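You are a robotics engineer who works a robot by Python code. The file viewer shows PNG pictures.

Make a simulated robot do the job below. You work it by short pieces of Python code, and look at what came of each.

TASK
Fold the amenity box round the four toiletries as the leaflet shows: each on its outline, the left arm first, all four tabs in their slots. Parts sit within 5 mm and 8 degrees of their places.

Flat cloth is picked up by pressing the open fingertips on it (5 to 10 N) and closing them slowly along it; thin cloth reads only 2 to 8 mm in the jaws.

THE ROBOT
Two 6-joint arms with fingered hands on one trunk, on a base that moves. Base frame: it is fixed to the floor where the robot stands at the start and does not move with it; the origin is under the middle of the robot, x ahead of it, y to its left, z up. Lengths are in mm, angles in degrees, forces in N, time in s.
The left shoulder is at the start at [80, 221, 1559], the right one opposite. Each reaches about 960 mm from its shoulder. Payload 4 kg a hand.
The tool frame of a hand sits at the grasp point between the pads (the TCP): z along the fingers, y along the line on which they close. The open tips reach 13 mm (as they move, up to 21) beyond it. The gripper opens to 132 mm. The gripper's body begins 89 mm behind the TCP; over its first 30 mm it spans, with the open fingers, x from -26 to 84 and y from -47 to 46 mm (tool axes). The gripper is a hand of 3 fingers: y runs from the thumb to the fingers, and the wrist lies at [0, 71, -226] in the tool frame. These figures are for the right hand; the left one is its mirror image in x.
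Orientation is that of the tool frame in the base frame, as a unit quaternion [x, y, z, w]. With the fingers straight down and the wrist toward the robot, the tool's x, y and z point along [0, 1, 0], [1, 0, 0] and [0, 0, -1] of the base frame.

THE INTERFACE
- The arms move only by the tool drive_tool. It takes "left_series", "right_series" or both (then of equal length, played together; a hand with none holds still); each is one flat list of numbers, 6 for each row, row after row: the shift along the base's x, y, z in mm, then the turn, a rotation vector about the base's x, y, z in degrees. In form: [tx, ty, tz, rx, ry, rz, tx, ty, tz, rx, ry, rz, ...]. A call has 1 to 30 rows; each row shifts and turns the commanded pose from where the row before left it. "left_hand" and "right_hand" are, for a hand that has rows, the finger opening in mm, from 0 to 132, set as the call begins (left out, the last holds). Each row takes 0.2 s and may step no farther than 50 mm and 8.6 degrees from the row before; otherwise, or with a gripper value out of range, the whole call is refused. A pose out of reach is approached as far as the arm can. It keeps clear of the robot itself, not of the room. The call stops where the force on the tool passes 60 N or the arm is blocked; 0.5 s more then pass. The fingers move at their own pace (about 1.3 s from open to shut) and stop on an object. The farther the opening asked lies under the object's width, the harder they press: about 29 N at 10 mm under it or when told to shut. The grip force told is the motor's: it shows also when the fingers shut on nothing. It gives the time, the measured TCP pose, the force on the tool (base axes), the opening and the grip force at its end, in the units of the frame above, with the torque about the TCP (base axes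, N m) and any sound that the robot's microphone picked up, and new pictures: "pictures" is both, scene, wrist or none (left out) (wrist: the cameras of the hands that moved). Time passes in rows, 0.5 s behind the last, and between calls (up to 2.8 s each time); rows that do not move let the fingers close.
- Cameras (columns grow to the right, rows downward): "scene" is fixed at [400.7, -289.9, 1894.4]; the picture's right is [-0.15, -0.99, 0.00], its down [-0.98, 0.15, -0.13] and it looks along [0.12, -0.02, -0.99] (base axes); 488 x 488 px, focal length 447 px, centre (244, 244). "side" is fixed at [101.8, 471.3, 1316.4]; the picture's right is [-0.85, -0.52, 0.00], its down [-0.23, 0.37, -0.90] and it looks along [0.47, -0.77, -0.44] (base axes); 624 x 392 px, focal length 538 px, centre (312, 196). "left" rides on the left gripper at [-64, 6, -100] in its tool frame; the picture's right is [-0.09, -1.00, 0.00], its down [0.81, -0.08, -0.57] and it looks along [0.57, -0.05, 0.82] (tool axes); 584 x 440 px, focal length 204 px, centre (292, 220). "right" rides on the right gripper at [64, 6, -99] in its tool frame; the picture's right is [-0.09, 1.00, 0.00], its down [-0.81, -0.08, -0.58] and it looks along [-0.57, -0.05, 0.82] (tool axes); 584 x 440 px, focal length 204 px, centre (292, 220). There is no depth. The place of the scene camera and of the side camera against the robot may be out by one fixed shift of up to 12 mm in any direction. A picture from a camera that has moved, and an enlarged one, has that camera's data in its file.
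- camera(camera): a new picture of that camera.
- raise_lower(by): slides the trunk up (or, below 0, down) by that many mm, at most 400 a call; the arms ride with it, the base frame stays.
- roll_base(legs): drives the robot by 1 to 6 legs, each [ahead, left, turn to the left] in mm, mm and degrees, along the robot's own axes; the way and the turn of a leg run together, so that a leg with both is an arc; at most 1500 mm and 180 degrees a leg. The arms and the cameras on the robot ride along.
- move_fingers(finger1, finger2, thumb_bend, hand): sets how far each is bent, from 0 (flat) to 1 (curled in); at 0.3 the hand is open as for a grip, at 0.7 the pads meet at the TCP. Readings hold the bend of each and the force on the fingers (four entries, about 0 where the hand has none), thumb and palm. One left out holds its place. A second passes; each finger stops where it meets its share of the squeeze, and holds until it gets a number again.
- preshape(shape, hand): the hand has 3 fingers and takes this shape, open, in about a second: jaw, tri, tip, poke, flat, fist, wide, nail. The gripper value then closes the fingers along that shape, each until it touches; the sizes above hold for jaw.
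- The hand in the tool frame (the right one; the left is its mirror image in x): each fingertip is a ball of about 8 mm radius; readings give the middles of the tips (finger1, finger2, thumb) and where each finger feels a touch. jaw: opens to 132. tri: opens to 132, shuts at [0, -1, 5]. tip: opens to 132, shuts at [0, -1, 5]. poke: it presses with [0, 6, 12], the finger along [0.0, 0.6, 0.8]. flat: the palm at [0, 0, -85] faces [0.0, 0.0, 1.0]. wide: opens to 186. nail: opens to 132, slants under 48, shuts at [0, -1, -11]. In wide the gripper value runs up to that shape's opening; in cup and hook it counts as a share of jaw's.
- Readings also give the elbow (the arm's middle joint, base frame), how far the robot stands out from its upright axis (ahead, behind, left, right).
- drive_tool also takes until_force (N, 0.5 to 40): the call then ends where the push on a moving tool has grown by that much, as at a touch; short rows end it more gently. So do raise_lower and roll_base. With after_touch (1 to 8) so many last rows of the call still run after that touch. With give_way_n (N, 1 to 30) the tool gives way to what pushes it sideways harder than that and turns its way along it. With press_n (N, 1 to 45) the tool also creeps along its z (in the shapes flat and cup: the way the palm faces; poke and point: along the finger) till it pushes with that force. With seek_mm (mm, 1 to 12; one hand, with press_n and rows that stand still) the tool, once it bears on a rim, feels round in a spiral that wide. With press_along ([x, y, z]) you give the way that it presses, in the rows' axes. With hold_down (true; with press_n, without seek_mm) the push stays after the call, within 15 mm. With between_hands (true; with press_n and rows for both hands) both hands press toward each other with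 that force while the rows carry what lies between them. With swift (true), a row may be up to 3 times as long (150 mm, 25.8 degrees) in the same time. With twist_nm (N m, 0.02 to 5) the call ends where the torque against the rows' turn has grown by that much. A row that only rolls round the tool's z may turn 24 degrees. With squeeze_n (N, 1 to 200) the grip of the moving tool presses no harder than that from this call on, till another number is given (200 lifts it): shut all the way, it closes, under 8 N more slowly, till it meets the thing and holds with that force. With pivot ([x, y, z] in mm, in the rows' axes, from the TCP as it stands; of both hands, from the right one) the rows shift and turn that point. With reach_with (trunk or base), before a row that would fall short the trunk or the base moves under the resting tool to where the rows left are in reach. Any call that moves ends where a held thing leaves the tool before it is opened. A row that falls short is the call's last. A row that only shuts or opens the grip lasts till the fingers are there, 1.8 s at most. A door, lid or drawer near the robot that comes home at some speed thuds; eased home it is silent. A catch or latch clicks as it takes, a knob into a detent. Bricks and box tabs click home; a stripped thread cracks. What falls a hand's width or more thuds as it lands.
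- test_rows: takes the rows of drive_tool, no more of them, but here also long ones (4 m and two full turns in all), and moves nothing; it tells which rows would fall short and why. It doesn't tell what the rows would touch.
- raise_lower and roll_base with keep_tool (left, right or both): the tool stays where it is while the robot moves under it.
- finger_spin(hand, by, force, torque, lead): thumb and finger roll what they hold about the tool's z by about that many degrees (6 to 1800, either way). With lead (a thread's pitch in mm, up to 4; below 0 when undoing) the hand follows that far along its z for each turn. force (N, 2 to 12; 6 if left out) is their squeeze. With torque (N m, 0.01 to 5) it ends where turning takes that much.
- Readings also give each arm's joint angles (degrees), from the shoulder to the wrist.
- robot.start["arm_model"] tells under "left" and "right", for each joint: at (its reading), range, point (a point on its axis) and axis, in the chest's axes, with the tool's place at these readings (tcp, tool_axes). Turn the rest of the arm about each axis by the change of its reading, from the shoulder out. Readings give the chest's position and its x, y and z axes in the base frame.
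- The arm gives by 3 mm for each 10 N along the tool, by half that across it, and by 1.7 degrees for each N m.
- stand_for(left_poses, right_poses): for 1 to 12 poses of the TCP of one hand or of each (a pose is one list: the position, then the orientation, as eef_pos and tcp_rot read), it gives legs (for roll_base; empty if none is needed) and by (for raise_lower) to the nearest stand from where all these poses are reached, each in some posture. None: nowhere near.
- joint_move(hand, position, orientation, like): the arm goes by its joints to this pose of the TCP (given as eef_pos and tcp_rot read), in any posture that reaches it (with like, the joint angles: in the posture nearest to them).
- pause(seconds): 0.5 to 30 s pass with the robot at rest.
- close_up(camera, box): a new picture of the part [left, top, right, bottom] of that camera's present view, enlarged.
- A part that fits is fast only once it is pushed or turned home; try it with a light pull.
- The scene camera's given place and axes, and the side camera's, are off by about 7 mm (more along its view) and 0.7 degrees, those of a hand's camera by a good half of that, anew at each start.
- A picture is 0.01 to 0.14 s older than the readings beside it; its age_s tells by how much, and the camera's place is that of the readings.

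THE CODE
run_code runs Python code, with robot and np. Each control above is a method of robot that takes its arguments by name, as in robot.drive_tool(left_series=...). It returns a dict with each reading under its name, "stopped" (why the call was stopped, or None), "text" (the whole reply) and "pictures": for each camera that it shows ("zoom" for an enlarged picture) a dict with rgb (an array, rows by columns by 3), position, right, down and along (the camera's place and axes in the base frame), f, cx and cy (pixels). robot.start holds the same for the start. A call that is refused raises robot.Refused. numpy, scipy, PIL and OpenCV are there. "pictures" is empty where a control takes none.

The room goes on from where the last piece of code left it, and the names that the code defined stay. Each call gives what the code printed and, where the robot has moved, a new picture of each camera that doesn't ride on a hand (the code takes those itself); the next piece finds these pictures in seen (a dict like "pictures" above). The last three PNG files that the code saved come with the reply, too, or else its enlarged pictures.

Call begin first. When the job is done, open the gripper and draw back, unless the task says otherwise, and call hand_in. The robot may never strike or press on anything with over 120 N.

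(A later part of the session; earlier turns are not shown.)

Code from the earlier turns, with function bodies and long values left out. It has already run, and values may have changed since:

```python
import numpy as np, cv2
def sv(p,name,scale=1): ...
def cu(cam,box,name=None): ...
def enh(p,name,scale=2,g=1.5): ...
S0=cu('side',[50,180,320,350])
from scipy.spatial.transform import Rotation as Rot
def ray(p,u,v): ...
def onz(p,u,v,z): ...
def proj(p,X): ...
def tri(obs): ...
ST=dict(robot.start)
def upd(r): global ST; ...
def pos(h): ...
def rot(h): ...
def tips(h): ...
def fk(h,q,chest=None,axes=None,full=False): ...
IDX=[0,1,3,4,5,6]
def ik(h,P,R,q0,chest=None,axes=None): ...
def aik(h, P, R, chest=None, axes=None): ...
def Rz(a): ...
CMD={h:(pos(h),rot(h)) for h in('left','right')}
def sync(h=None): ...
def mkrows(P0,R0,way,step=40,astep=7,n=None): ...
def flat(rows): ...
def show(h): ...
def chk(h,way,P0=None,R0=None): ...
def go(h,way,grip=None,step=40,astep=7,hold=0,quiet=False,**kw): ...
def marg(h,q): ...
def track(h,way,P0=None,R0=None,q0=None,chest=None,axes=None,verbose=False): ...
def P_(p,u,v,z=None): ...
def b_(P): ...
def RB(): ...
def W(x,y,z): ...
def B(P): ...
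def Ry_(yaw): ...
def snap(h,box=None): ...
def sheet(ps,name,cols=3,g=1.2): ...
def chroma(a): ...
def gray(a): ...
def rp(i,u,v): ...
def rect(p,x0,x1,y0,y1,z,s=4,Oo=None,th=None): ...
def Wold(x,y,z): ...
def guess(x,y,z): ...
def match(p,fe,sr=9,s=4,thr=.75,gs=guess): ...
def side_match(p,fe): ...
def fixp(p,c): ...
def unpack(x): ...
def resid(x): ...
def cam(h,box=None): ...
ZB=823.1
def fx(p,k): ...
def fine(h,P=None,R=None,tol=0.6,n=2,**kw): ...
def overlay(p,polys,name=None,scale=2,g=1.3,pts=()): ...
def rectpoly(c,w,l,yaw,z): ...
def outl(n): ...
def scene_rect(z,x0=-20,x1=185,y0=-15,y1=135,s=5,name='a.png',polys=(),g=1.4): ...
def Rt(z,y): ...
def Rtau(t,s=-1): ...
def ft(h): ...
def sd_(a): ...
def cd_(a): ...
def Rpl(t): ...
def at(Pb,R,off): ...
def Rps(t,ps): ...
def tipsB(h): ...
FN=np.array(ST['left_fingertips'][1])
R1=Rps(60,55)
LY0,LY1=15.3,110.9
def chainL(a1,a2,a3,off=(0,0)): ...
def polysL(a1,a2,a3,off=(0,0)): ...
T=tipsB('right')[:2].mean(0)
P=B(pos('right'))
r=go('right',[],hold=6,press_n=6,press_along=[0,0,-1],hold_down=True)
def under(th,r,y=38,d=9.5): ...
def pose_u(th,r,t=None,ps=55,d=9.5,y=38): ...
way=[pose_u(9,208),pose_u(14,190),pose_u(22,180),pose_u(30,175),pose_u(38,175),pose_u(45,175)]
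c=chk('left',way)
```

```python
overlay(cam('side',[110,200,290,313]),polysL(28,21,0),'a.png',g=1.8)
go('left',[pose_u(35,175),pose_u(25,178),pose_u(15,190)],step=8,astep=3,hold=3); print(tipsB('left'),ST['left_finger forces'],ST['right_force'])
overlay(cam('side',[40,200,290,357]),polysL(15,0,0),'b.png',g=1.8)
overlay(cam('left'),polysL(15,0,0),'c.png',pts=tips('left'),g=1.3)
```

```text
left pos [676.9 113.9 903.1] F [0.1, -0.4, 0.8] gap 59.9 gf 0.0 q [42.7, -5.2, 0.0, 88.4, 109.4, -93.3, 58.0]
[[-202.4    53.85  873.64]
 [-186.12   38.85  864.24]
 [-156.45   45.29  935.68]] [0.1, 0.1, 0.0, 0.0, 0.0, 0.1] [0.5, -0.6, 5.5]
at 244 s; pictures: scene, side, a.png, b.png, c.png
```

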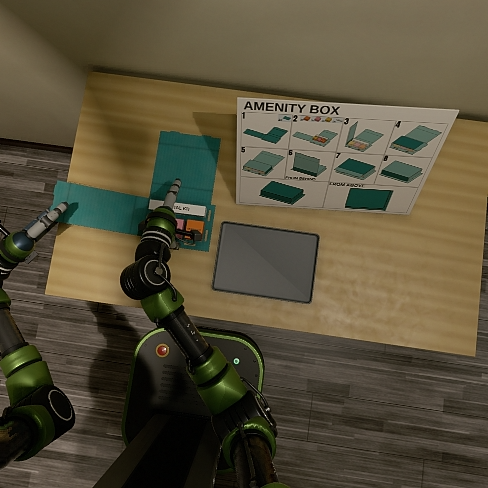

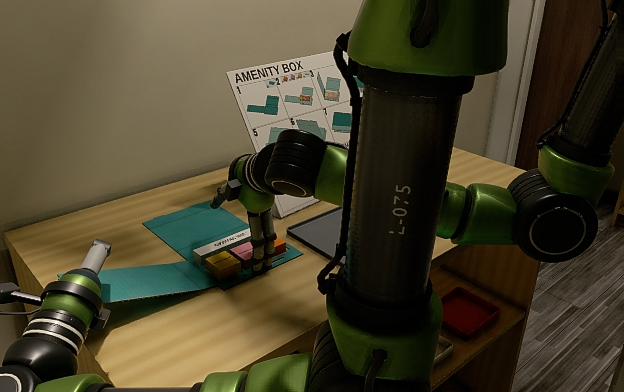

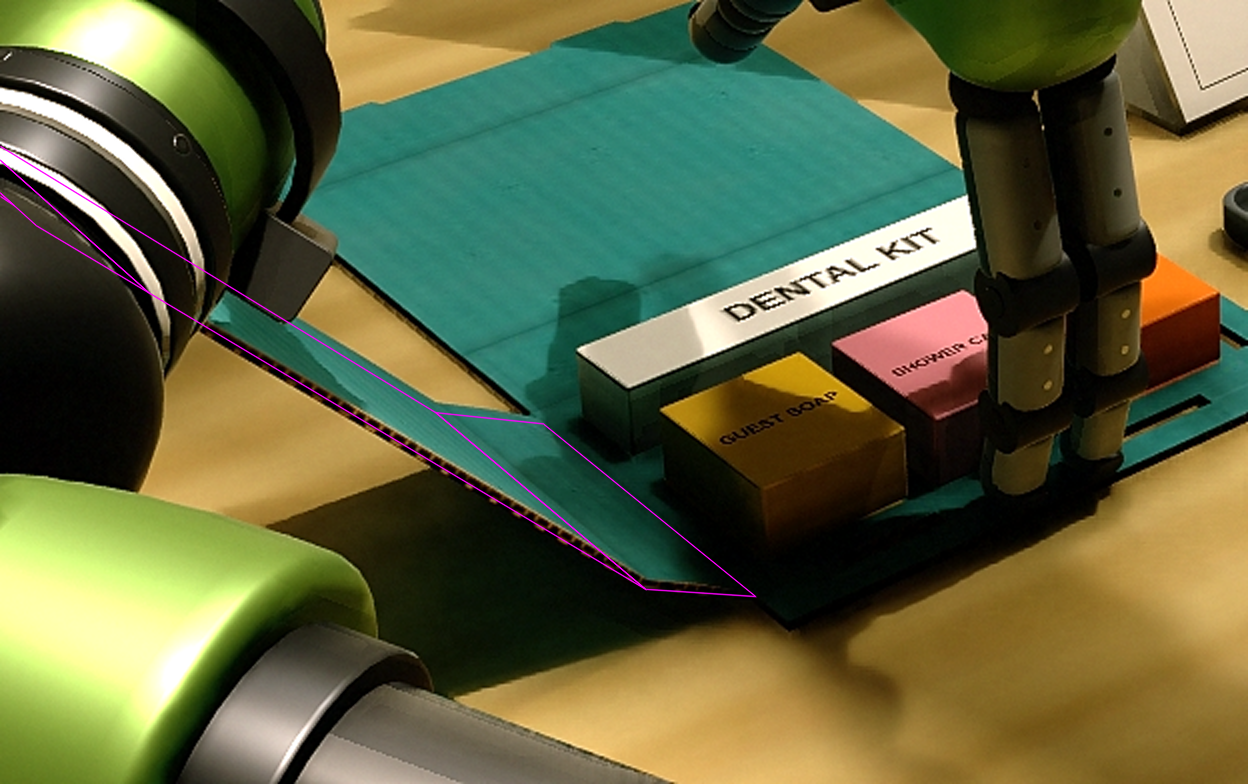

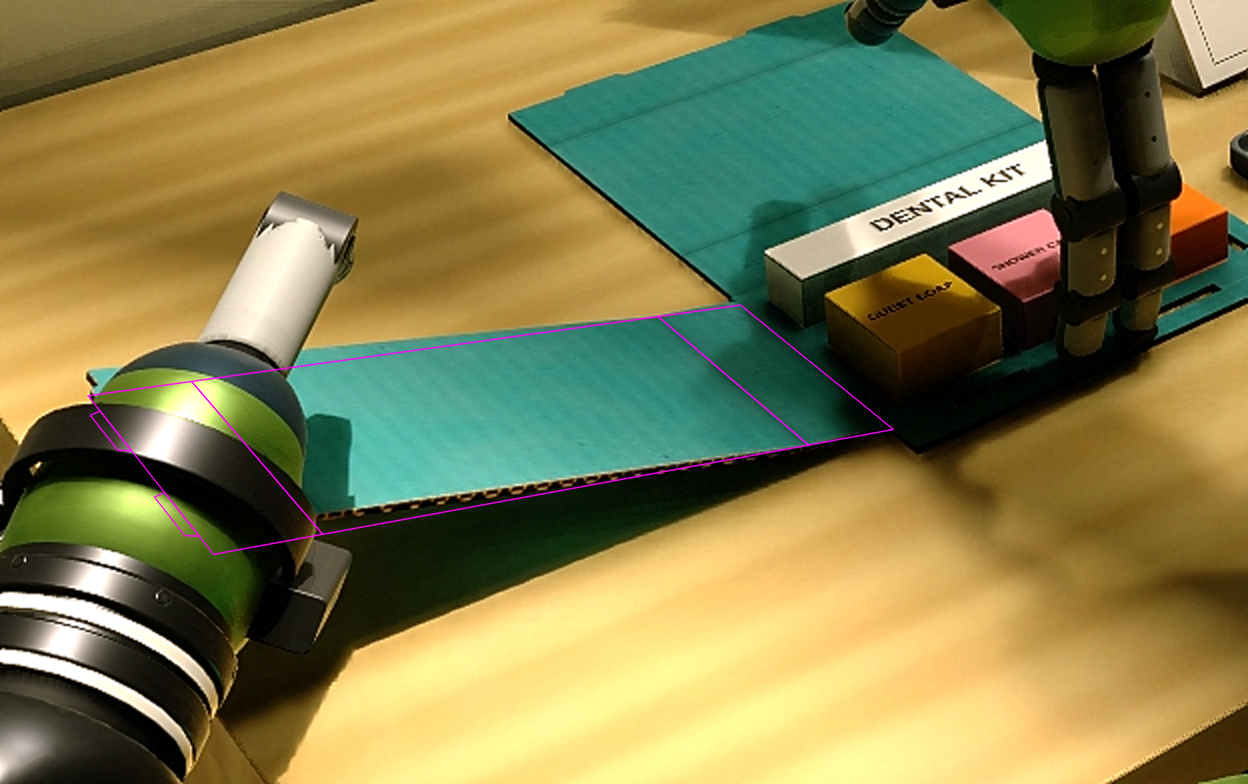

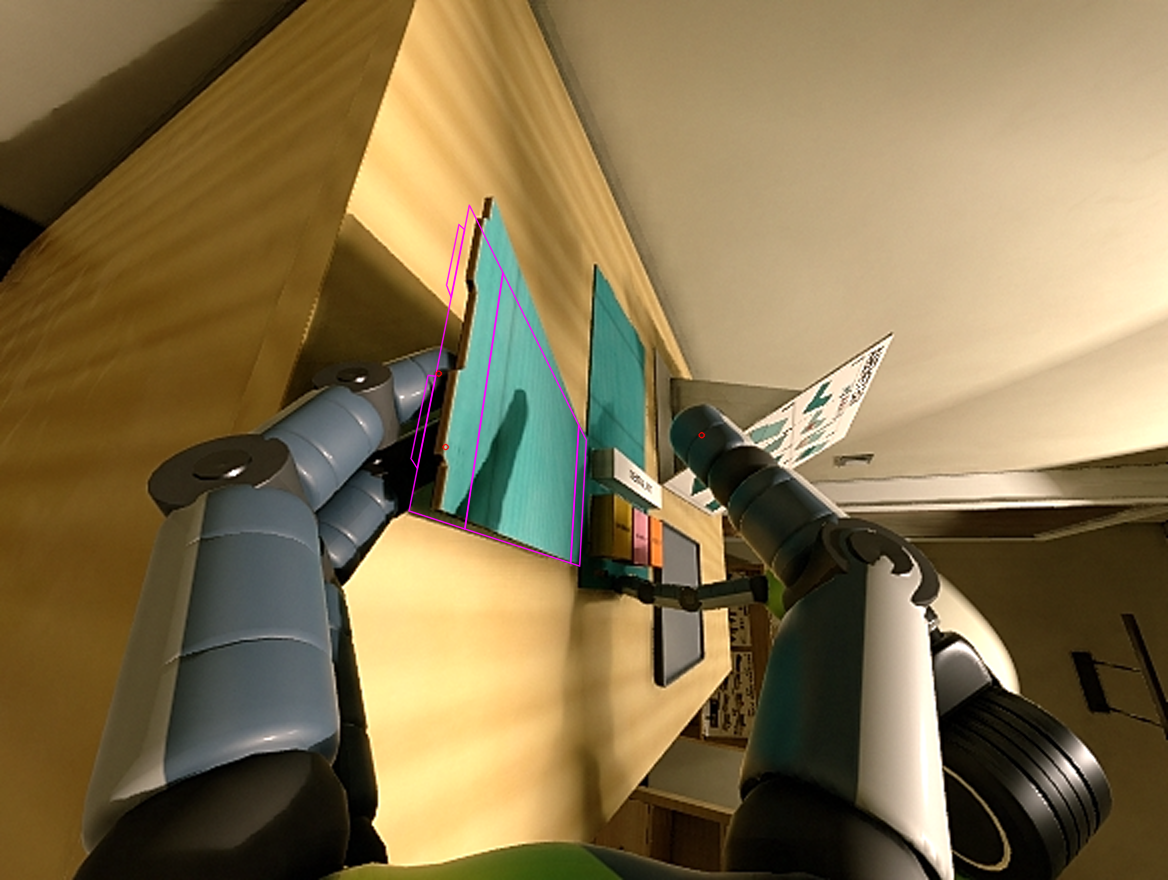

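```python
go('left',[pose_u(10,205),(at((-224,38,822),R1,FN),R1)],step=6,astep=3,hold=3); print(tipsB('left'),ST['left_finger forces'],ST['right_force'])
overlay(cam('side',[40,200,290,357]),polysL(10,3,0),'b.png',g=1.8)
overlay(cam('left'),polysL(10,3,0),'c.png',pts=tips('left'),g=1.3)
```

```text
left pos [687.3 148.7 863.6] F [0.1, 0.3, 0.8] gap 59.9 gf 0.0 q [46.9, 0.7, 0.0, 75.2, 108.0, -99.5, 52.4]
[[-238.87   53.68  834.24]
 [-222.6    38.71  824.78]
 [-192.64   45.28  896.08]] [0.0, 0.0, 0.1, 0.1, 0.1, 0.0] [0.3, -0.7, 5.8]
at 247 s; pictures: scene, side, b.png, c.png
```

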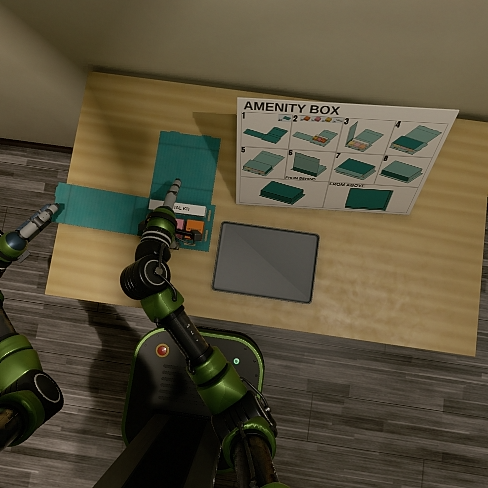

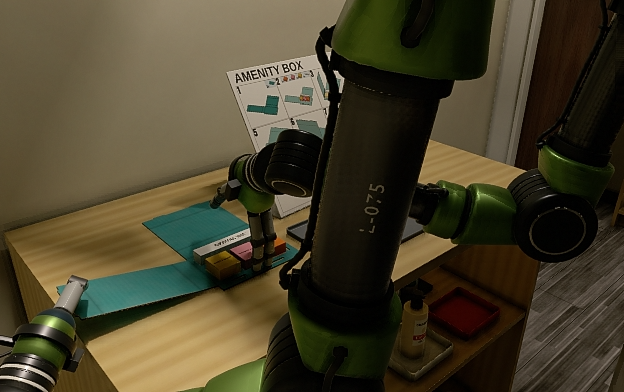

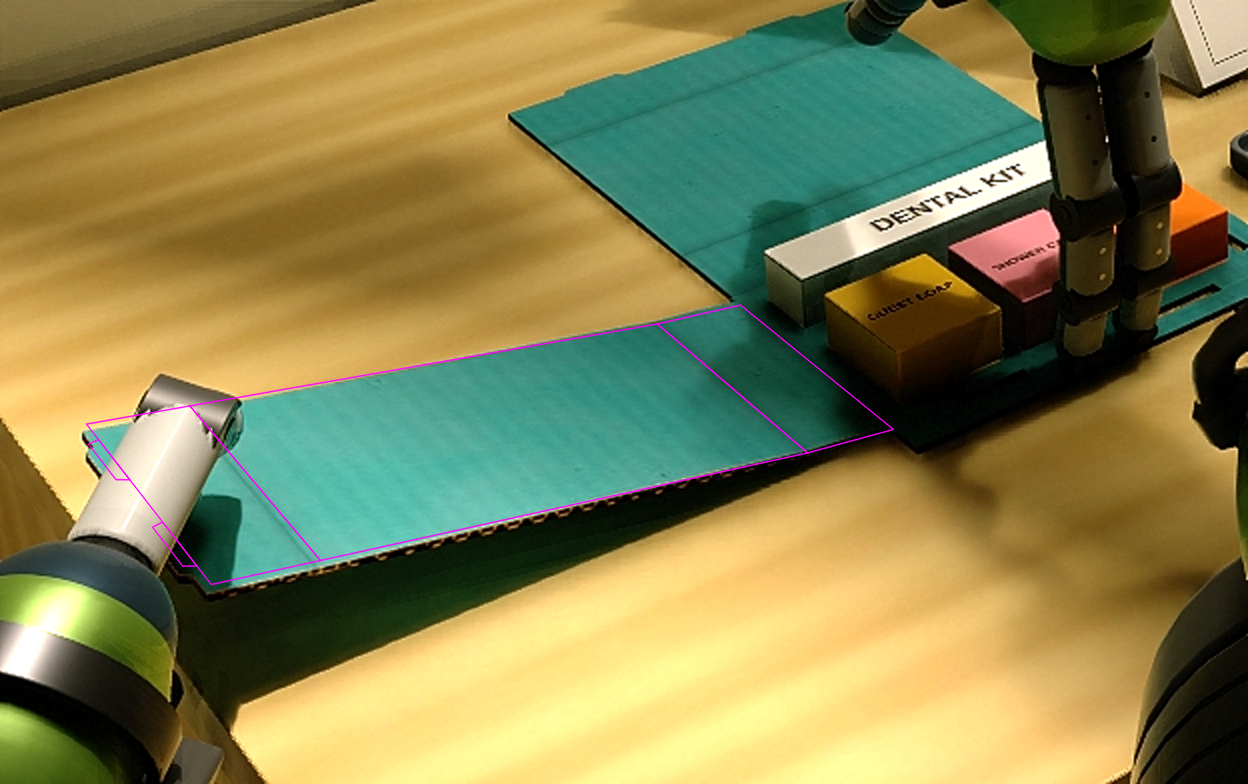

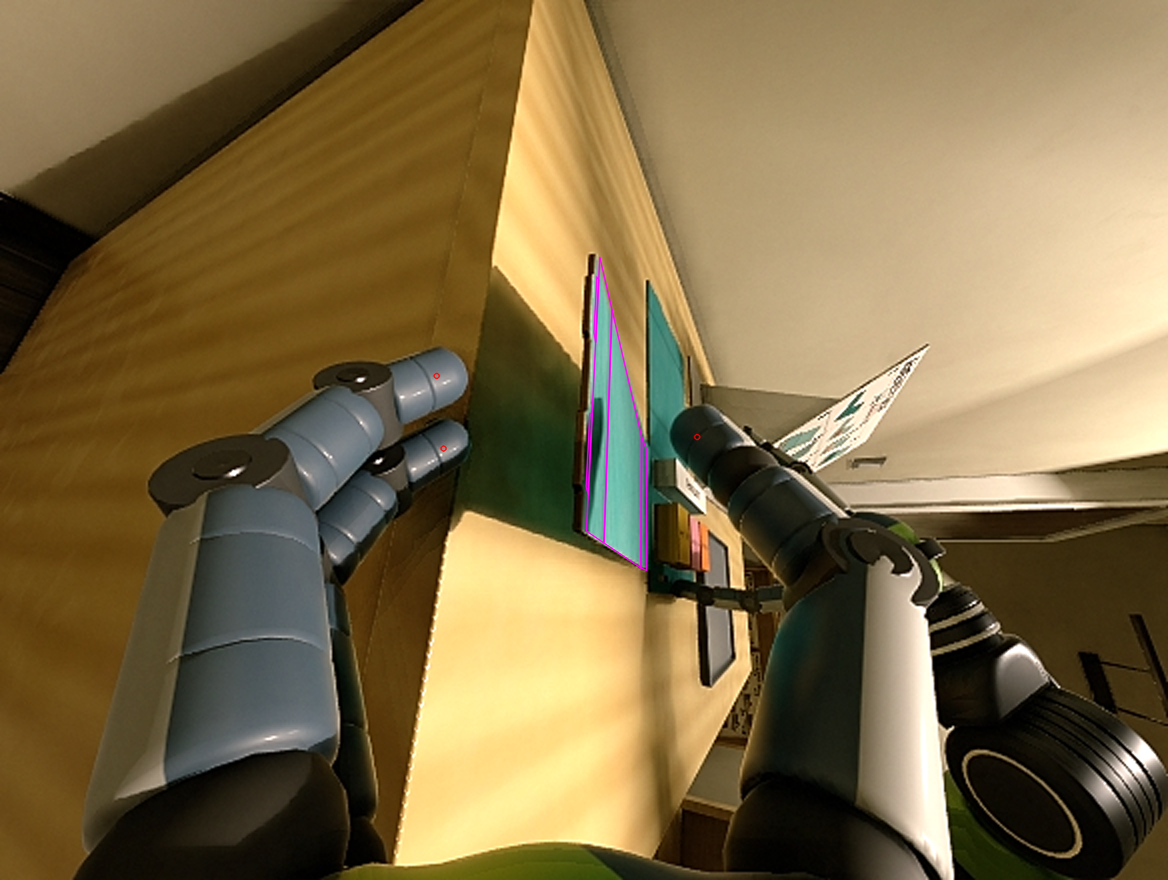

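```python
def onY(p,u,v,Y,sc=2):
    o,d=ray(p,u/sc,v/sc); ob=B(o); db=RB().inv().apply(d); return ob+db*(Y-ob[1])/db[1]
def onX(p,u,v,X,sc=2):
    o,d=ray(p,u/sc,v/sc); ob=B(o); db=RB().inv().apply(d); return ob+db*(X-ob[0])/db[0]
pa=cam('side',[110,200,290,313]); pb=cam('side',[40,200,290,357])
print([onY(pa,*u,LY0) for u in((646,579),(215,325),(400,432))],[onY(pa,*u,LY1) for u in((435,403),(536,414))])
print([onY(pb,*u,LY0) for u in((210,591),(321,563),(560,510),(808,451))],[onY(pb,*u,LY1) for u in((83,433),(250,397),(450,360),(652,321),(735,302))])
f0=fx(S0,'side'); print([onY(f0,*u,LY0) for u in((163,762),(255,719),(700,516),(779,485))],[onY(f0,*u,LY1) for u in((48,606),(140,570),(568,399),(635,371))])
overlay(cam('side',[160,240,260,303]),[],'a.png',g=2.2)
```

```text
[array([-27.61,  15.3 , 838.92]), array([-116.03,   15.3 ,  939.48]), array([-80.68,  15.3 , 899.81])] [array([-27.84, 110.9 , 838.99]), array([ -1.99, 110.9 , 825.16])]
[array([-208.72,   15.3 ,  866.11]), array([-179.71,   15.3 ,  860.49]), array([-111.7,   15.3,  844.8]), array([-30.93,  15.3 , 827.65])] [array([-209.49,  110.9 ,  865.44]), array([-162.66,  110.9 ,  856.85]), array([-101.56,  110.9 ,  843.41]), array([-32.87, 110.9 , 828.94]), array([ -2.25, 110.9 , 823.66])]
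[array([-212.29,   15.3 ,  822.69]), array([-184.69,   15.3 ,  823.36]), array([-31.81,  15.3 , 825.1 ]), array([ -0.82,  15.3 , 823.44])] [array([-212.57,  110.9 ,  823.  ]), array([-183.53,  110.9 ,  822.77]), array([-29.38, 110.9 , 823.01]), array([ -1.95, 110.9 , 823.57])]
at 247 s; pictures: a.png
```

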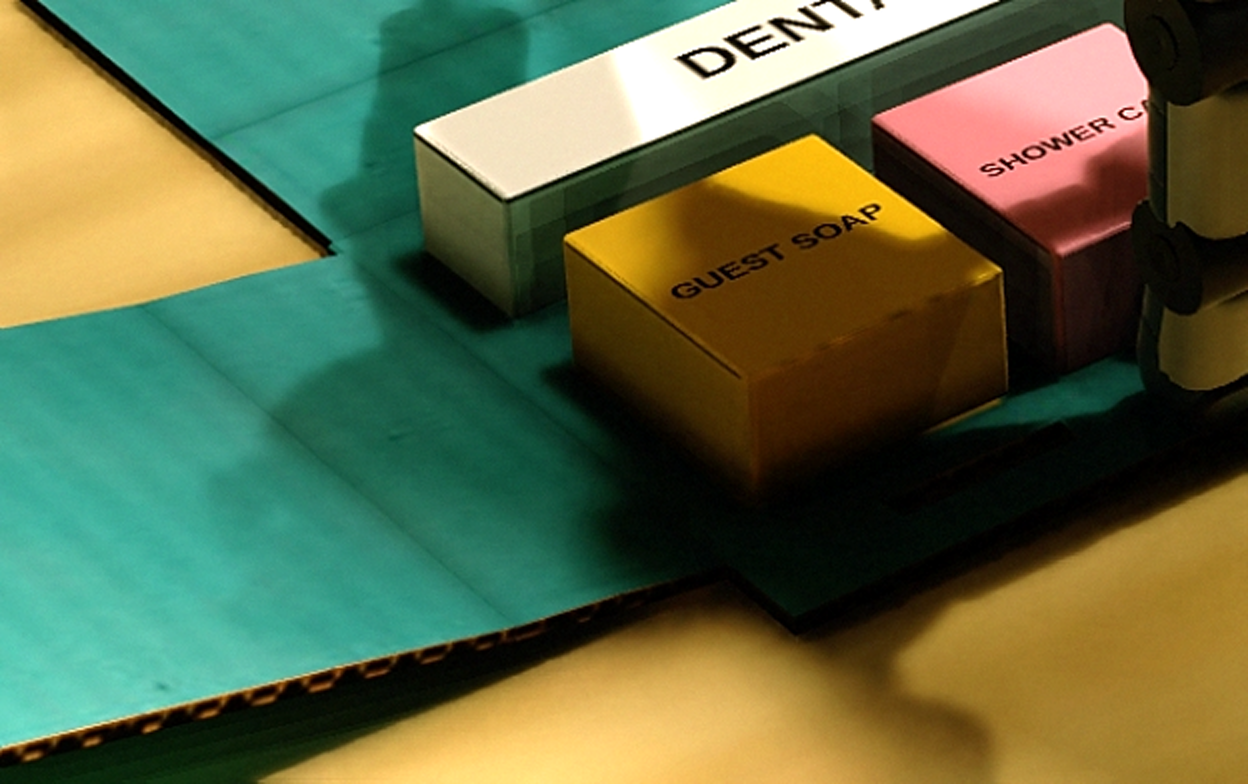

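```python
def Ralign(u_t,U_b,v_t,V_b):
    def fr(u,v):
        u=np.array(u,float);u/=np.linalg.norm(u); v=np.array(v,float); v-=u*(u@v); v/=np.linalg.norm(v); return np.c_[u,v,np.cross(u,v)]
    return RB()*Rot.from_matrix(fr(U_b,V_b)@fr(u_t,v_t).T)
sync()
P=B(pos('right')); go('right',[(W(P[0],P[1]-5,P[2]+25),None),(W(P[0]+150,P[1]-60,P[2]+90),None)],step=15)
go('right',[],grip=60,hold=6); print(ft('right'))
Tt=np.array(ST['right_fingertips'])
RH2=Ralign(Tt[1]-Tt[2],[1,0,0],[0,0,1],[0,sd_(45),-cd_(45)])
for Pb in ((158,6,832),(300,-20,930)):
    print([(np.round(q[IDX]).astype(int).tolist(),int(m)) for q,m in aik('right',at(Pb,RH2,Tt[1]),RH2)])
Rf=Rt([0,sd_(20),-cd_(20)],[1,0,0]); print([(np.round(q[IDX]).astype(int).tolist(),int(m)) for q,m in aik('right',W(150,63,860),Rf)])
way=[(at((300,-20,930),RH2,Tt[1]),RH2)]
print(track('right',way),chk('right',way))
```

```text
right pos [ 528.8 -264.3  954.4] F [-0.1, -1.1, -0.4] gap 132.0 gf 0.0 q [-26.5, -12.3, 0.0, 133.0, -27.6, -61.4, -154.1]
right pos [ 528.6 -264.3  954.3] F [-0.5, -0.2, -0.9] gap 59.7 gf 0.0 q [-26.6, -12.3, 0.0, 133.0, -27.8, -61.5, -154.0]
[[12.0, 38.7, 4.7], [-11.7, 38.6, 5.0], [-0.5, -38.5, 3.9]]
[([-33, -13, 112, -160, 50, -88], 4), ([-33, -13, 112, 20, -50, 92], 34)]
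[([-5, -22, 136, -143, 76, -106], 11), ([-5, -22, 136, 37, -76, 74], 11)]
[([-18, 4, 106, -147, 80, -76], 16), ([-18, 4, 106, 33, -80, 104], 35)]
((-114.3, 6, 19), array([  -4.54,  -22.13,    0.  ,  135.92,   37.11,  -76.22, -286.29])) right hand would fall short: row 1 (row 1: joint 6 at its end (1 is at the shoulder); short by 40.0 mm and 84.0 degrees; another posture of the arm reaches the last pose; with reach_with the robot looks for a place from which the rows are in reach)
at 253 s; pictures: scene, side
```

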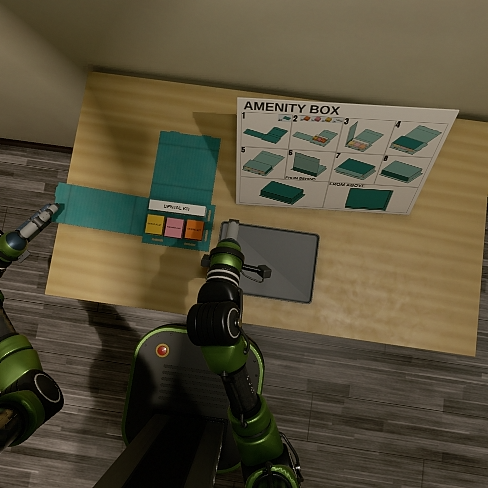

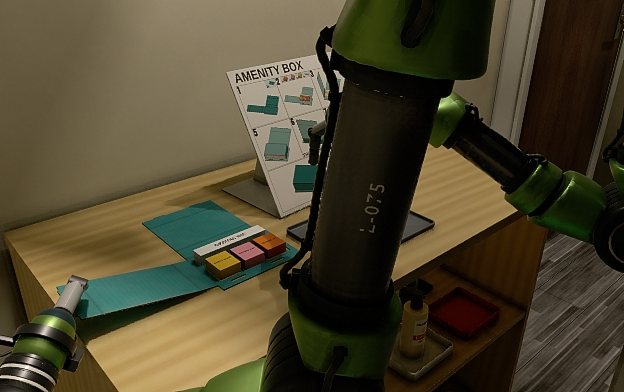

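```python
def handpts(h,op=None):
    s=1 if h=='right' else -1
    T=np.array(ST[h+'_fingertips'])
    pts=[(t,9) for t in T]+[(np.array([x,max(T[0,1],T[1,1])*.45+46,-42]),13) for x in(12,-12)]+[(np.array([0,T[2,1]*.45-42,-45]),13)]
    pts+=[(np.array([0,25,-110]),32),(np.array([0,-25,-110]),32),(np.array([0,0,-150]),48),(np.array([0,30,-178]),48),(np.array([s*68,6,-105]),22),(np.array([s*45,6,-125]),18)]
    return pts
def body(h,q,P=None,R=None):
    p,T,js,ax=fk(h,q,full=True)
    if P is not None: p,T=P,R.as_matrix()
    out=[(B(p+T@a),r) for a,r in handpts(h)]
    el,wr=js[3],js[5]
    out+=[(B(wr),62),(B(el),75)]+[(B(el+(wr-el)*k),50) for k in(.25,.5,.75)]
    return out
def boxd(P,lo,hi): return np.linalg.norm(np.maximum(0,np.maximum(np.array(lo)-P,P-np.array(hi))))
def clear(h,q,P=None,R=None):
    d={'table':1e9,'leaf':1e9}
    for k,(c_,r) in enumerate(body(h,q,P,R)):
        d['table']=min(d['table'],boxd(c_,(-210.5,-157,0),(900,450,820))-r)
        a=np.array([125,820.]);b=np.array([262,1095.]); v=c_[1:]-a; t=np.clip(v@(b-a)/((b-a)@(b-a)),0,1); e=np.linalg.norm(v-t*(b-a))
        d['leaf']=min(d['leaf'],np.hypot(e,max(0,212-c_[0]))-r)
    return {k:round(float(v)) for k,v in d.items()}
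def armgap(ql,qr):
    return round(min(np.linalg.norm(a-b)-ra-rb for a,ra in body('left',ql) for b,rb in body('right',qr)))
def jway(h,qs,n=12):
    q0=np.array(ST[h+'_joint angles'],float); way=[]; mn={'table':1e9,'leaf':1e9,'arm':1e9}
    p0,T0=fk(h,q0); dp=CMD[h][0]-p0
    oth=np.array(ST[('left' if h=='right' else 'right')+'_joint angles'],float)
    for q1 in qs:
        q1=np.array(q1,float); k=max(2,int(np.abs(q1-q0).max()/n)+1)
        for s in np.linspace(0,1,k+1)[1:]:
            q=q0+(q1-q0)*s; p,T=fk(h,q); way.append((p+dp,Rot.from_matrix(T)))
            c_=clear(h,q); c_['arm']=armgap(*((q,oth) if h=='left' else (oth,q)))
            for kk in mn: mn[kk]=min(mn[kk],c_[kk])
        q0=q1
    return way,mn
print(B(tri([(fx(robot.start['pictures']['scene'],'scene'),237,98),(fx(robot.start['pictures']['side'],'side'),227,71)])[0]))
qs=[[-15,-5,0,130,0,-45,-150],[-15,-5,0,130,15,-45,90]]
way,mn=jway('right',qs); print(mn,B(way[-1][0]),track('right',way),len(way))
```

```text
[ 202.21  272.37 1088.47]
{'table': 120, 'leaf': 96, 'arm': 314} [ 255.86  137.03 1099.71] ((14.4, 3, 0), array([-14.2 ,  -4.51,   0.  , 129.65,  16.06, -45.31,  89.16])) 24
at 253 s; pictures: none, as the robot has not moved
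```

```python
c=chk('right',way); print(c)
if 'every' in c:
    go('right',way,step=45,astep=8)
    way=[(at((200,-10,930),RH2,Tt[1]),RH2),(at((158,5,846),RH2,Tt[1]),RH2)]
    c=chk('right',way); print(track('right',way),c)
    if 'every' in c:
        go('right',way,step=25,hold=2); fine('right',tol=1); print(tipsB('right'))
        overlay(cam('right'),[],'a.png',pts=[W(*t[:2],ZB) for t in tipsB('right')])
```

```text
every row is in reach
right pos [ 640.9 -324.2 1098.1] F [0.6, 0.7, -0.2] gap 59.8 gf 0.0 q [-14.9, -5.3, 0.0, 130.3, 16.0, -44.8, 89.2]
((13.8, 3, 5), array([-32.83, -13.27,   0.  , 114.82,  19.45, -52.61,  93.63])) every row is in reach
right pos [ 556.  -156.8  851.1] F [0.4, -1.2, 0.0] gap 59.8 gf 0.0 q [-33.7, -13.5, 0.0, 114.9, 19.1, -52.1, 94.3]
[[153.72  21.61 863.3 ]
 [156.88   5.12 846.57]
 [ 78.97   5.38 847.02]]
at 268 s; pictures: scene, side, a.png
```

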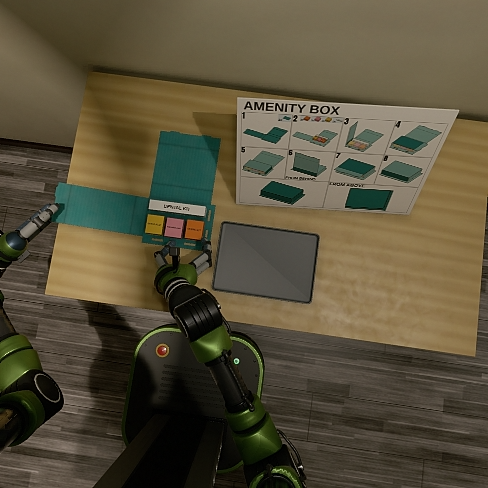

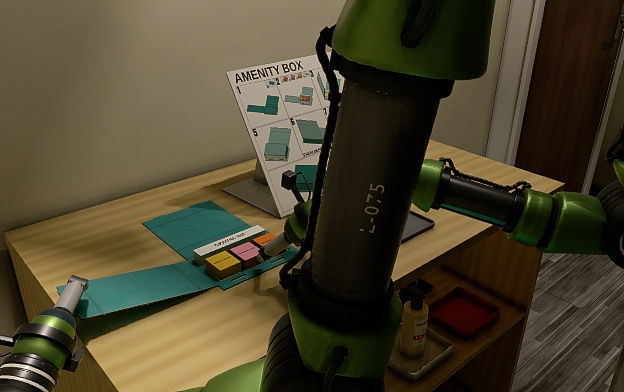

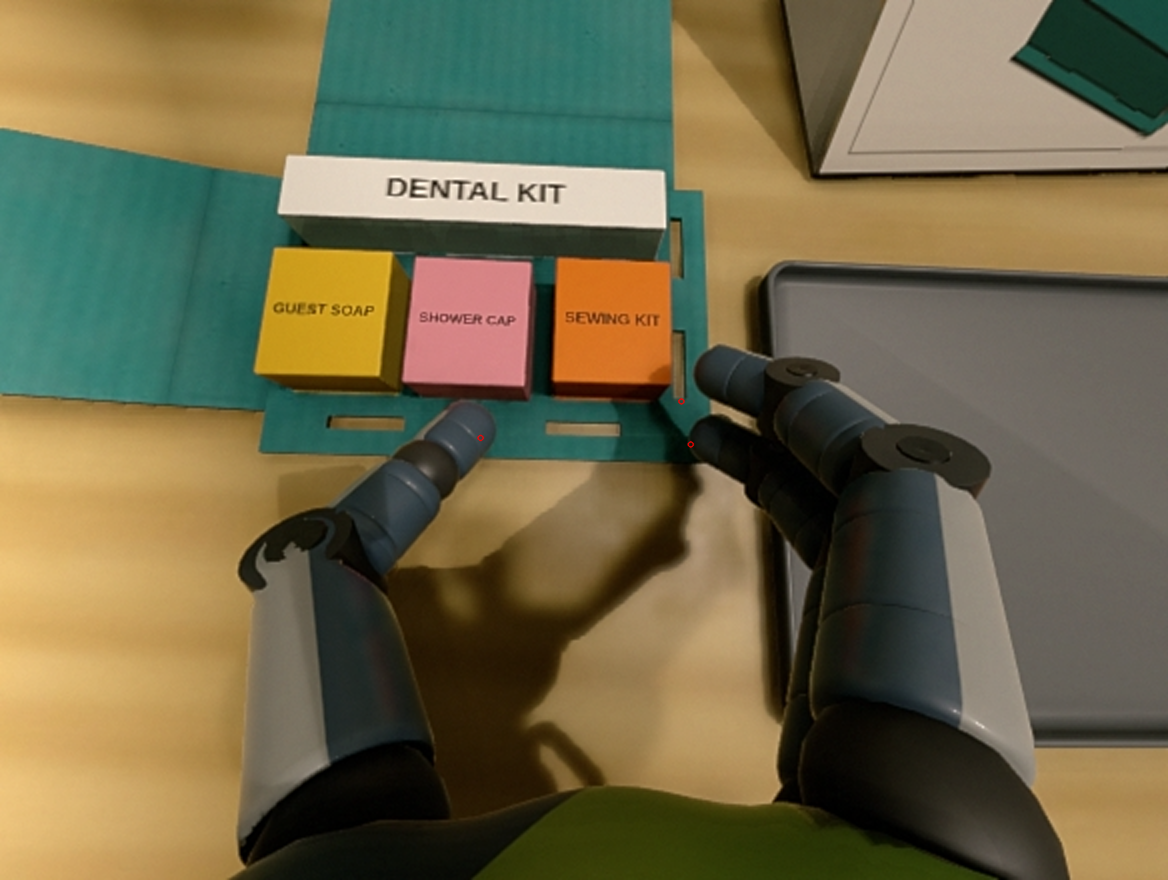

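```python
upd(robot.move_fingers(finger1=0.3,hand='right')); print(tipsB('right'))
T=tipsB('right')[1:].mean(0); P=B(pos('right'))
go('right',[(W(P[0],P[1]+6.5-T[1],P[2]+834.5-T[2]),None)],step=4,hold=1); print(tipsB('right'))
r=go('right',[],hold=7,press_n=8,press_along=[0,0,-1],hold_down=True); print(tipsB('right'),ST['right_finger forces'])
BASE=[W(0,0,ZB),W(164.9,0,ZB),W(164.7,115.8,ZB),W(0,115.8,ZB)]
overlay(cam('right'),[BASE]+polysL(8,4,0),'a.png')
def on_top(a1,a2,s,d=9.5,y=50):
    c_=chainL(a1,a2,0); a=a1+a2
    return (c_[1,0]-s*cd_(a)-d*sd_(a),y,c_[1,1]+s*sd_(a)-d*cd_(a))
q=None;P0,R0=CMD['left']
for a1,a2,t,ps in((10,5,60,55),(20,12,55,50),(30,19,45,45),(45,30,30,40),(55,45,20,35),(70,60,10,30),(82,75,5,25),(90,88,0,25)):
    R=Rps(t,ps);P=at(on_top(a1,a2,135),R,FN); w,q=track('left',[(P,R)],P0,R0,q); P0,R0=P,R
    print(a1,a2,w,np.round(q),clear('left',q),armgap(q,ST['right_joint angles']))
```

```text
[[186.59  24.51 867.2 ]
 [157.93   4.55 847.45]
 [ 80.01   4.73 847.74]]
right pos [ 556.8 -158.   845.2] F [0.2, 0.3, 0.5] gap 99.2 gf 0.1 q [-33.6, -13.5, 0.0, 114.0, 19.0, -51.2, 94.3]
[[190.67  24.59 857.84]
 [157.27   4.98 837.65]
 [ 79.36   5.16 837.94]]
right pos [ 556.8 -157.5  840.3] F [-0.5, -0.4, 7.0] gap 98.9 gf 3.3 q [-33.7, -13.6, 0.0, 113.1, 19.3, -49.9, 93.8]
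[[190.26  24.38 852.63]
 [156.75   4.88 832.52]
 [ 78.62   4.89 833.51]] [0.1, 0.1, 0.0, 0.0, 7.5, 0.0]
10 5 (19.4, 5, 0) [ 38.  -6.   0.  87. 110. -89.  55.] {'table': 11, 'leaf': 352} 194
20 12 (26.6, 5, 0) [ 36.  -6.   0.  98. 104. -88.  65.] {'table': 58, 'leaf': 338} 192
30 19 (27.8, 5, 0) [ 30.  -7.   0. 111.  93. -86.  74.] {'table': 103, 'leaf': 308} 173
45 30 (22.6, 3, 3) [ 16.  -6.   0. 124.  74. -83.  86.] {'table': 142, 'leaf': 252} 119
55 45 (18.9, 3, 2) [  1.  -2.   0. 128.  56. -83.  98.] {'table': 153, 'leaf': 197} 76
70 60 (19.6, 3, 0) [-16.   2.   0. 123.  38. -81. 107.] {'table': 132, 'leaf': 138} 53
82 75 (26.9, 3, 0) [-24.   6.   0. 113.  31. -78. 111.] {'table': 85, 'leaf': 98} 17
90 88 (36.4, 3, 0) [-29.   6.   0. 105.  25. -72. 111.] {'table': 38, 'leaf': 72} -1
at 272 s; pictures: scene, side, a.png
```

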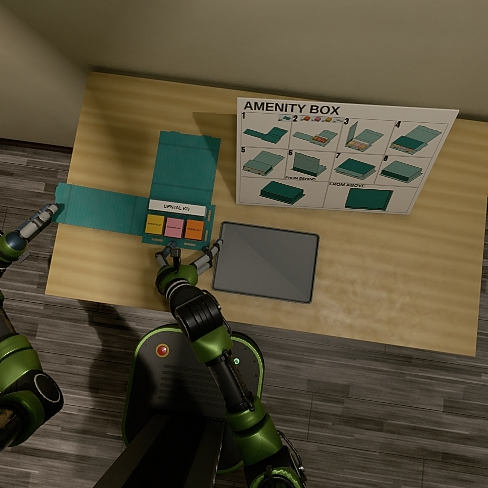

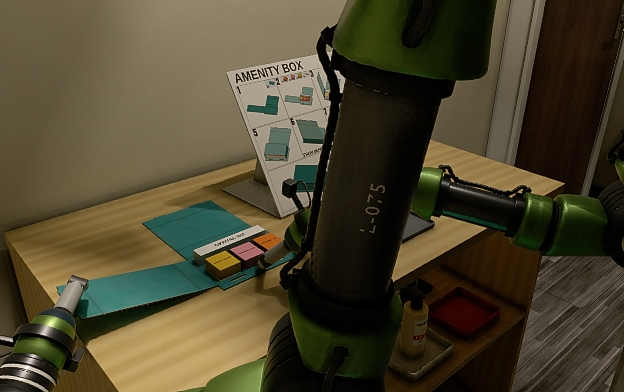

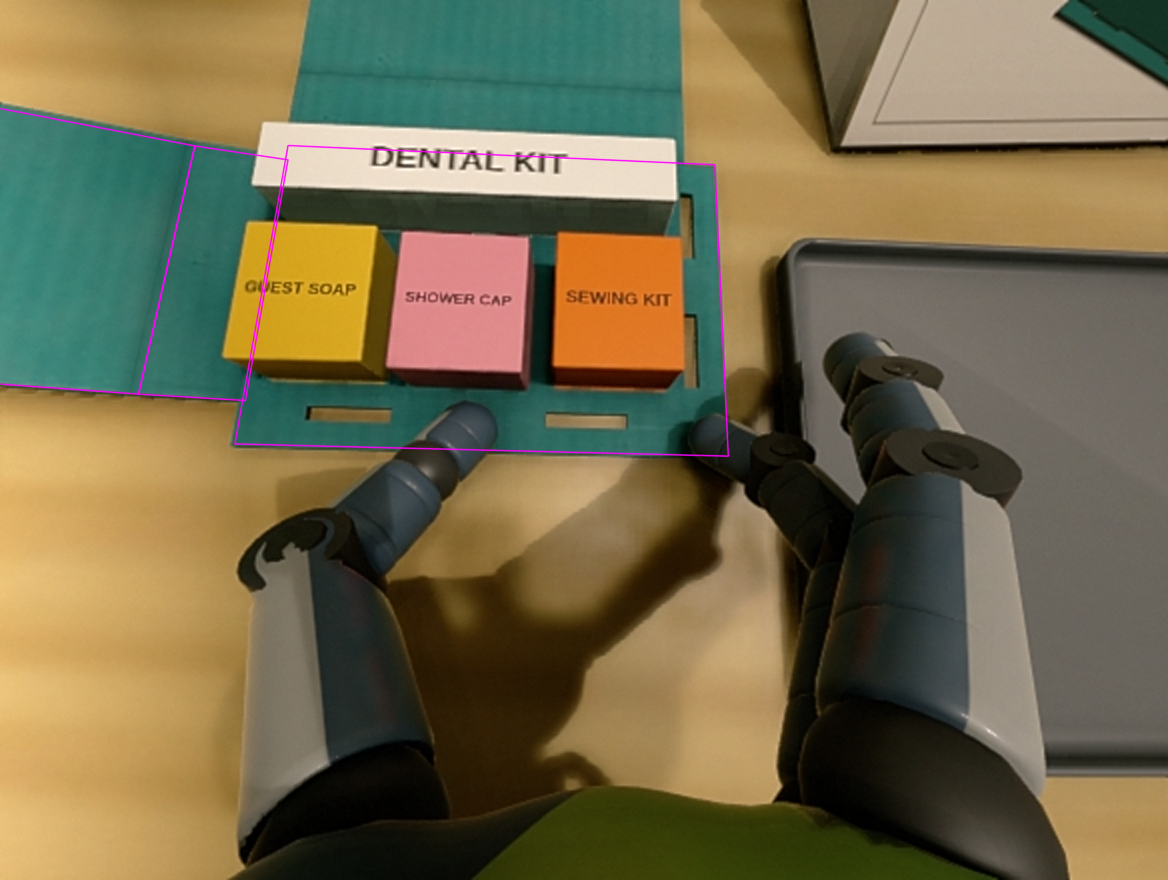

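```python
ax=RB().apply([0,1,0])
r=upd(robot.drive_tool(right_series=flat([[0,0,0]+list(ax*0.5)]*3+[[0]*6]*5),press_n=8,press_along=[0,0,-1],hold_down=True)); sync('right')
print(tipsB('right'),ST['right_finger forces'],ST['right_force'])
```

```text
[[190.58  24.78 851.69]
 [156.9    5.26 831.9 ]
 [ 78.95   6.32 833.95]] [0.0, 6.1, 0.0, 0.0, 2.2, 0.0] [-1.4, 0.2, 7.8]
at 274 s; pictures: scene, side
```

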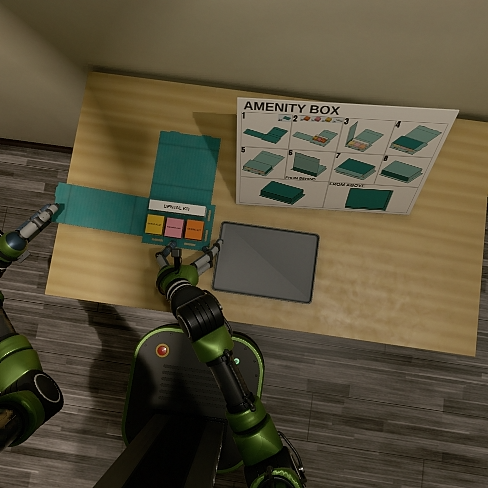

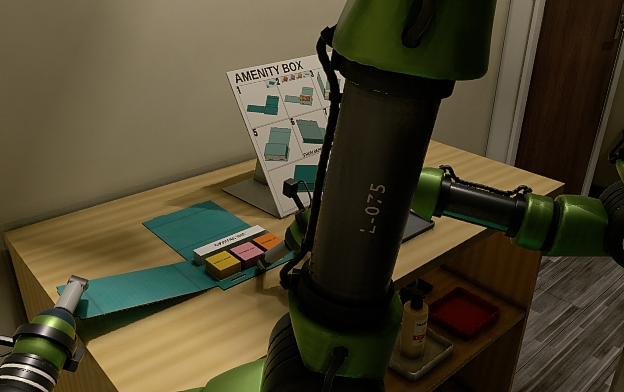

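```python
r=upd(robot.drive_tool(right_series=flat([[0,0,0]+list(-ax*0.3)]*2+[[0]*6]*4),press_n=8,press_along=[0,0,-1],hold_down=True)); sync('right')
print(ST['right_finger forces'])
upd(robot.move_fingers(thumb_bend=0.1,hand='left')); print(ft('left')); FN=np.array(ST['left_fingertips'][1])
def ptop(a1,a2,t,ps,s=140,y=50,d=9.5):
    R=Rps(t,ps); return (at(on_top(a1,a2,s,d,y),R,FN),R)
way=[(at((-215,42,838),R1,FN),R1),pose_u(13,192,y=45),ptop(16,8,60,55,150),ptop(22,13,55,50,143),ptop(30,19,45,45),ptop(38,25,37,42),ptop(45,31,30,40),ptop(52,38,24,37)]
c=chk('left',way); print(track('left',way),c)
if 'every' in c:
    go('left',way,step=8,astep=3,hold=3); print(tipsB('left'),ST['left_finger forces'],ST['right_force'],ST['right_finger forces'])
    PR=cam('right'); overlay(PR,[BASE]+polysL(52,38,0),'a.png')
    overlay(cam('left'),[BASE]+polysL(52,38,0),'b.png')
```

```text
[0.1, 4.3, 0.0, 0.0, 3.4, 0.0]
[[-11.9, 37.9, 5.2], [12.1, 37.9, 3.7], [0.7, -94.2, -6.0]]
((18.2, 5, 0), array([  6.97,  -3.51,   0.  , 128.07,  63.12, -82.99,  94.53])) every row is in reach
left pos [ 640.6  -61.9 1010.4] F [-0.2, 0.5, -0.3] gap 119.2 gf 0.3 q [7.7, -3.9, 0.0, 128.3, 63.6, -83.2, 94.3]
[[ -34.72   71.15  997.65]
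 [ -29.77   52.38  984.56]
 [  85.79   55.02 1054.39]] [0.0, 0.6, 0.0, 0.0, 0.0, 0.1] [-0.8, 1.1, 7.7] [0.1, 5.2, 0.0, 0.0, 3.1, 0.0]
at 287 s; pictures: scene, side, a.png, b.png
```

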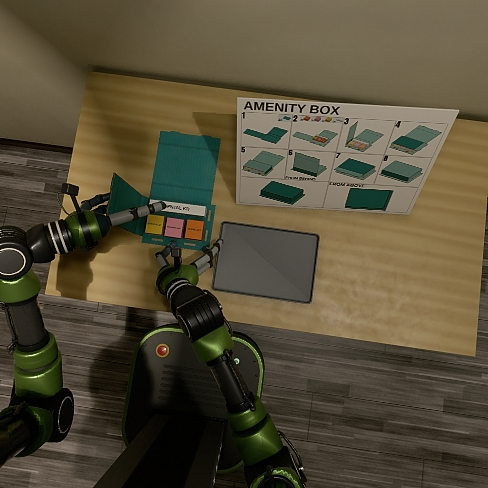

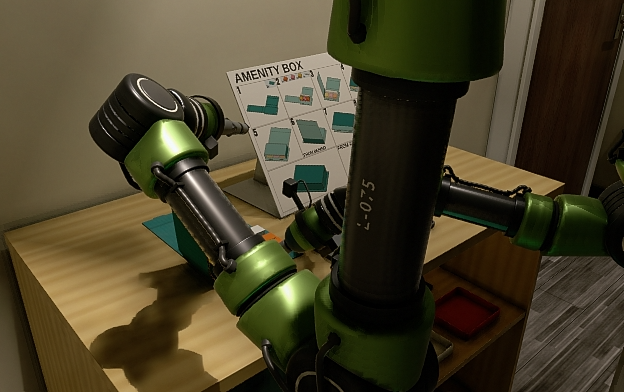

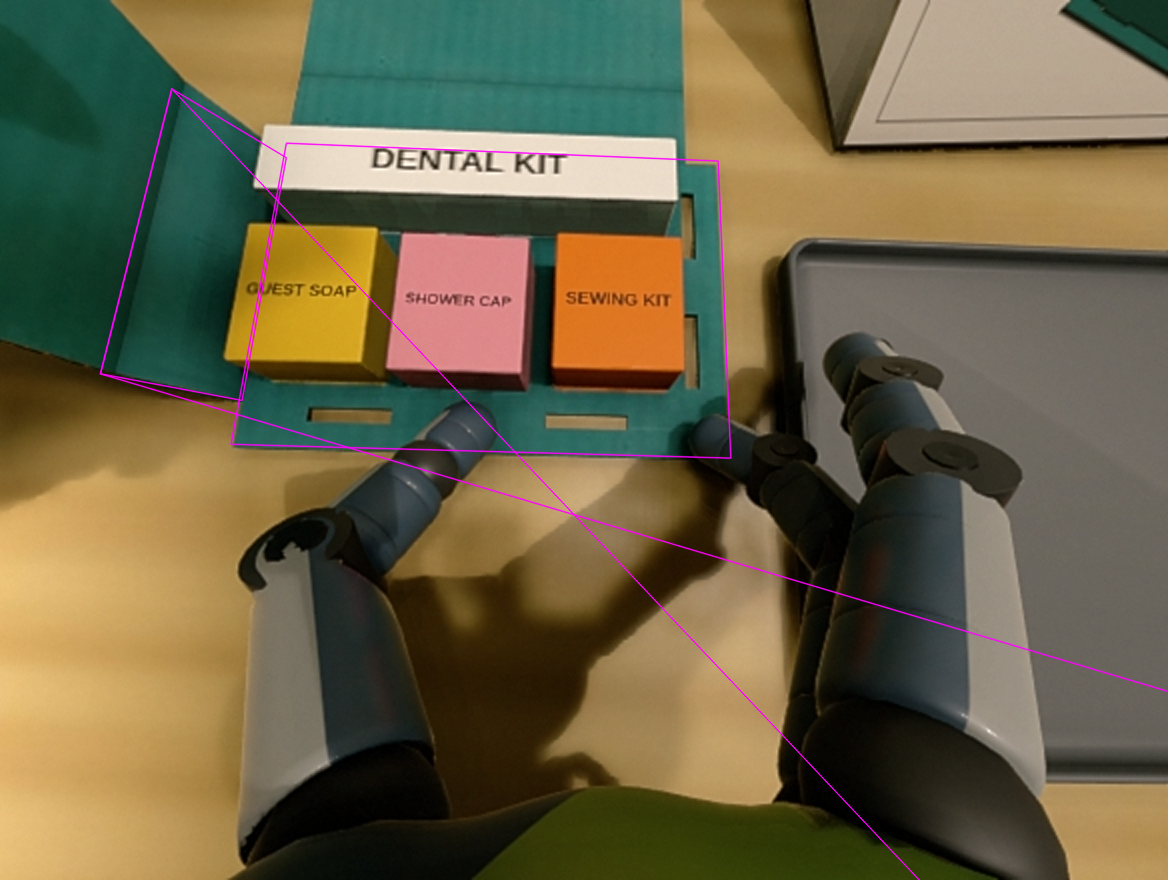

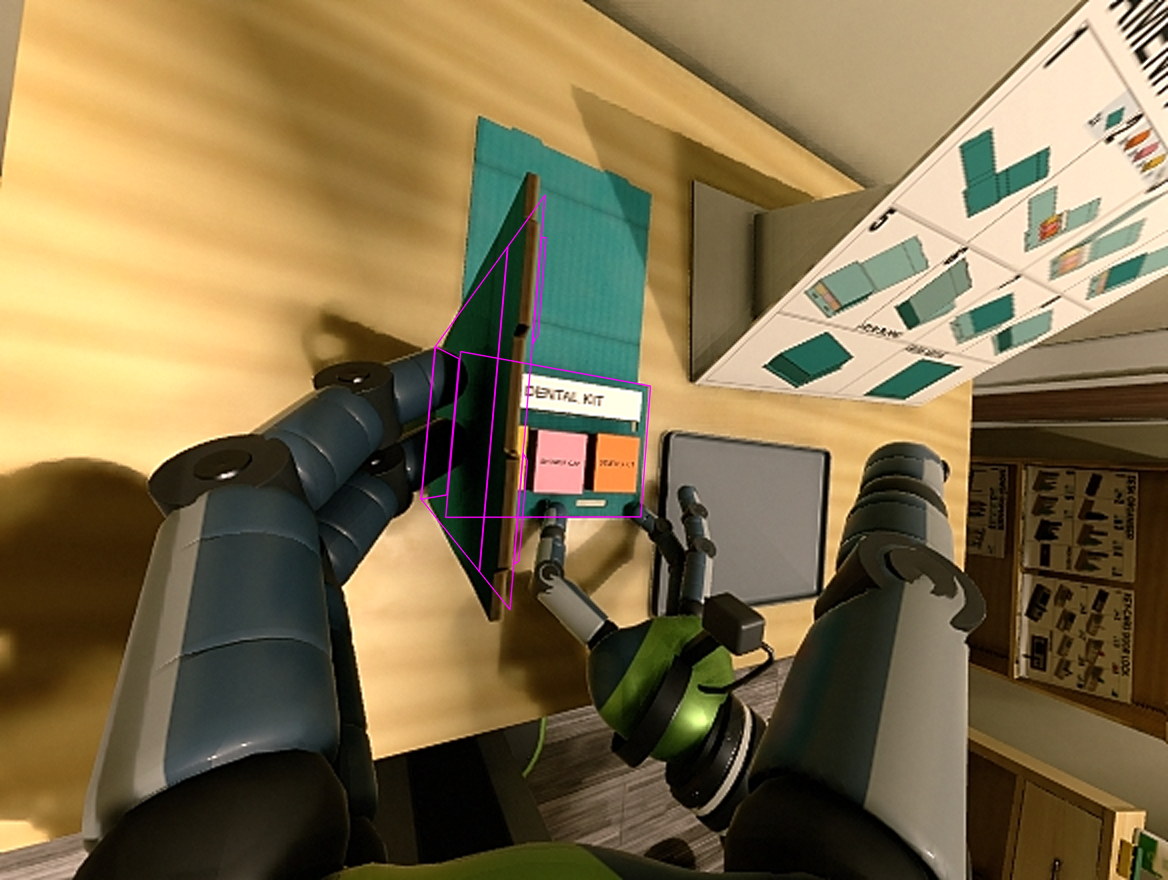

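```python
print(onY(PR,116,372,LY0),onY(PR,181,84,LY1),onY(PR,2,342,LY0),onY(PR,102,0,LY1))
way=[ptop(45,31,30,40),ptop(36,22,37,42),ptop(26,14,45,45)]
go('left',way,step=8,astep=3,hold=3); print(tipsB('left'),ST['left_finger forces'])
PR=cam('right'); overlay(PR,[BASE],'a.png')
PL=cam('left'); overlay(PL,[BASE]+polysL(32,15,0),'b.png')
PS=cam('scene',[50,150,230,330]); overlay(PS,polysL(32,15,0),'c.png')
```

```text
[-13.1   15.3  848.34] [-15.11 110.9  847.95] [-17.46  15.3  867.65] [-15.74 110.9  869.33]
left pos [673.7  56.9 951.3] F [0.0, -0.1, 0.7] gap 119.2 gf 0.1 q [33.4, -5.5, 0.0, 106.7, 94.3, -89.5, 71.3]
[[-152.25   68.03  927.73]
 [-140.11   50.96  915.62]
 [ -58.62   51.53 1022.41]] [0.0, 0.1, 0.0, 0.1, 0.0, 0.0]
at 291 s; pictures: scene, side, a.png, b.png, c.png
```

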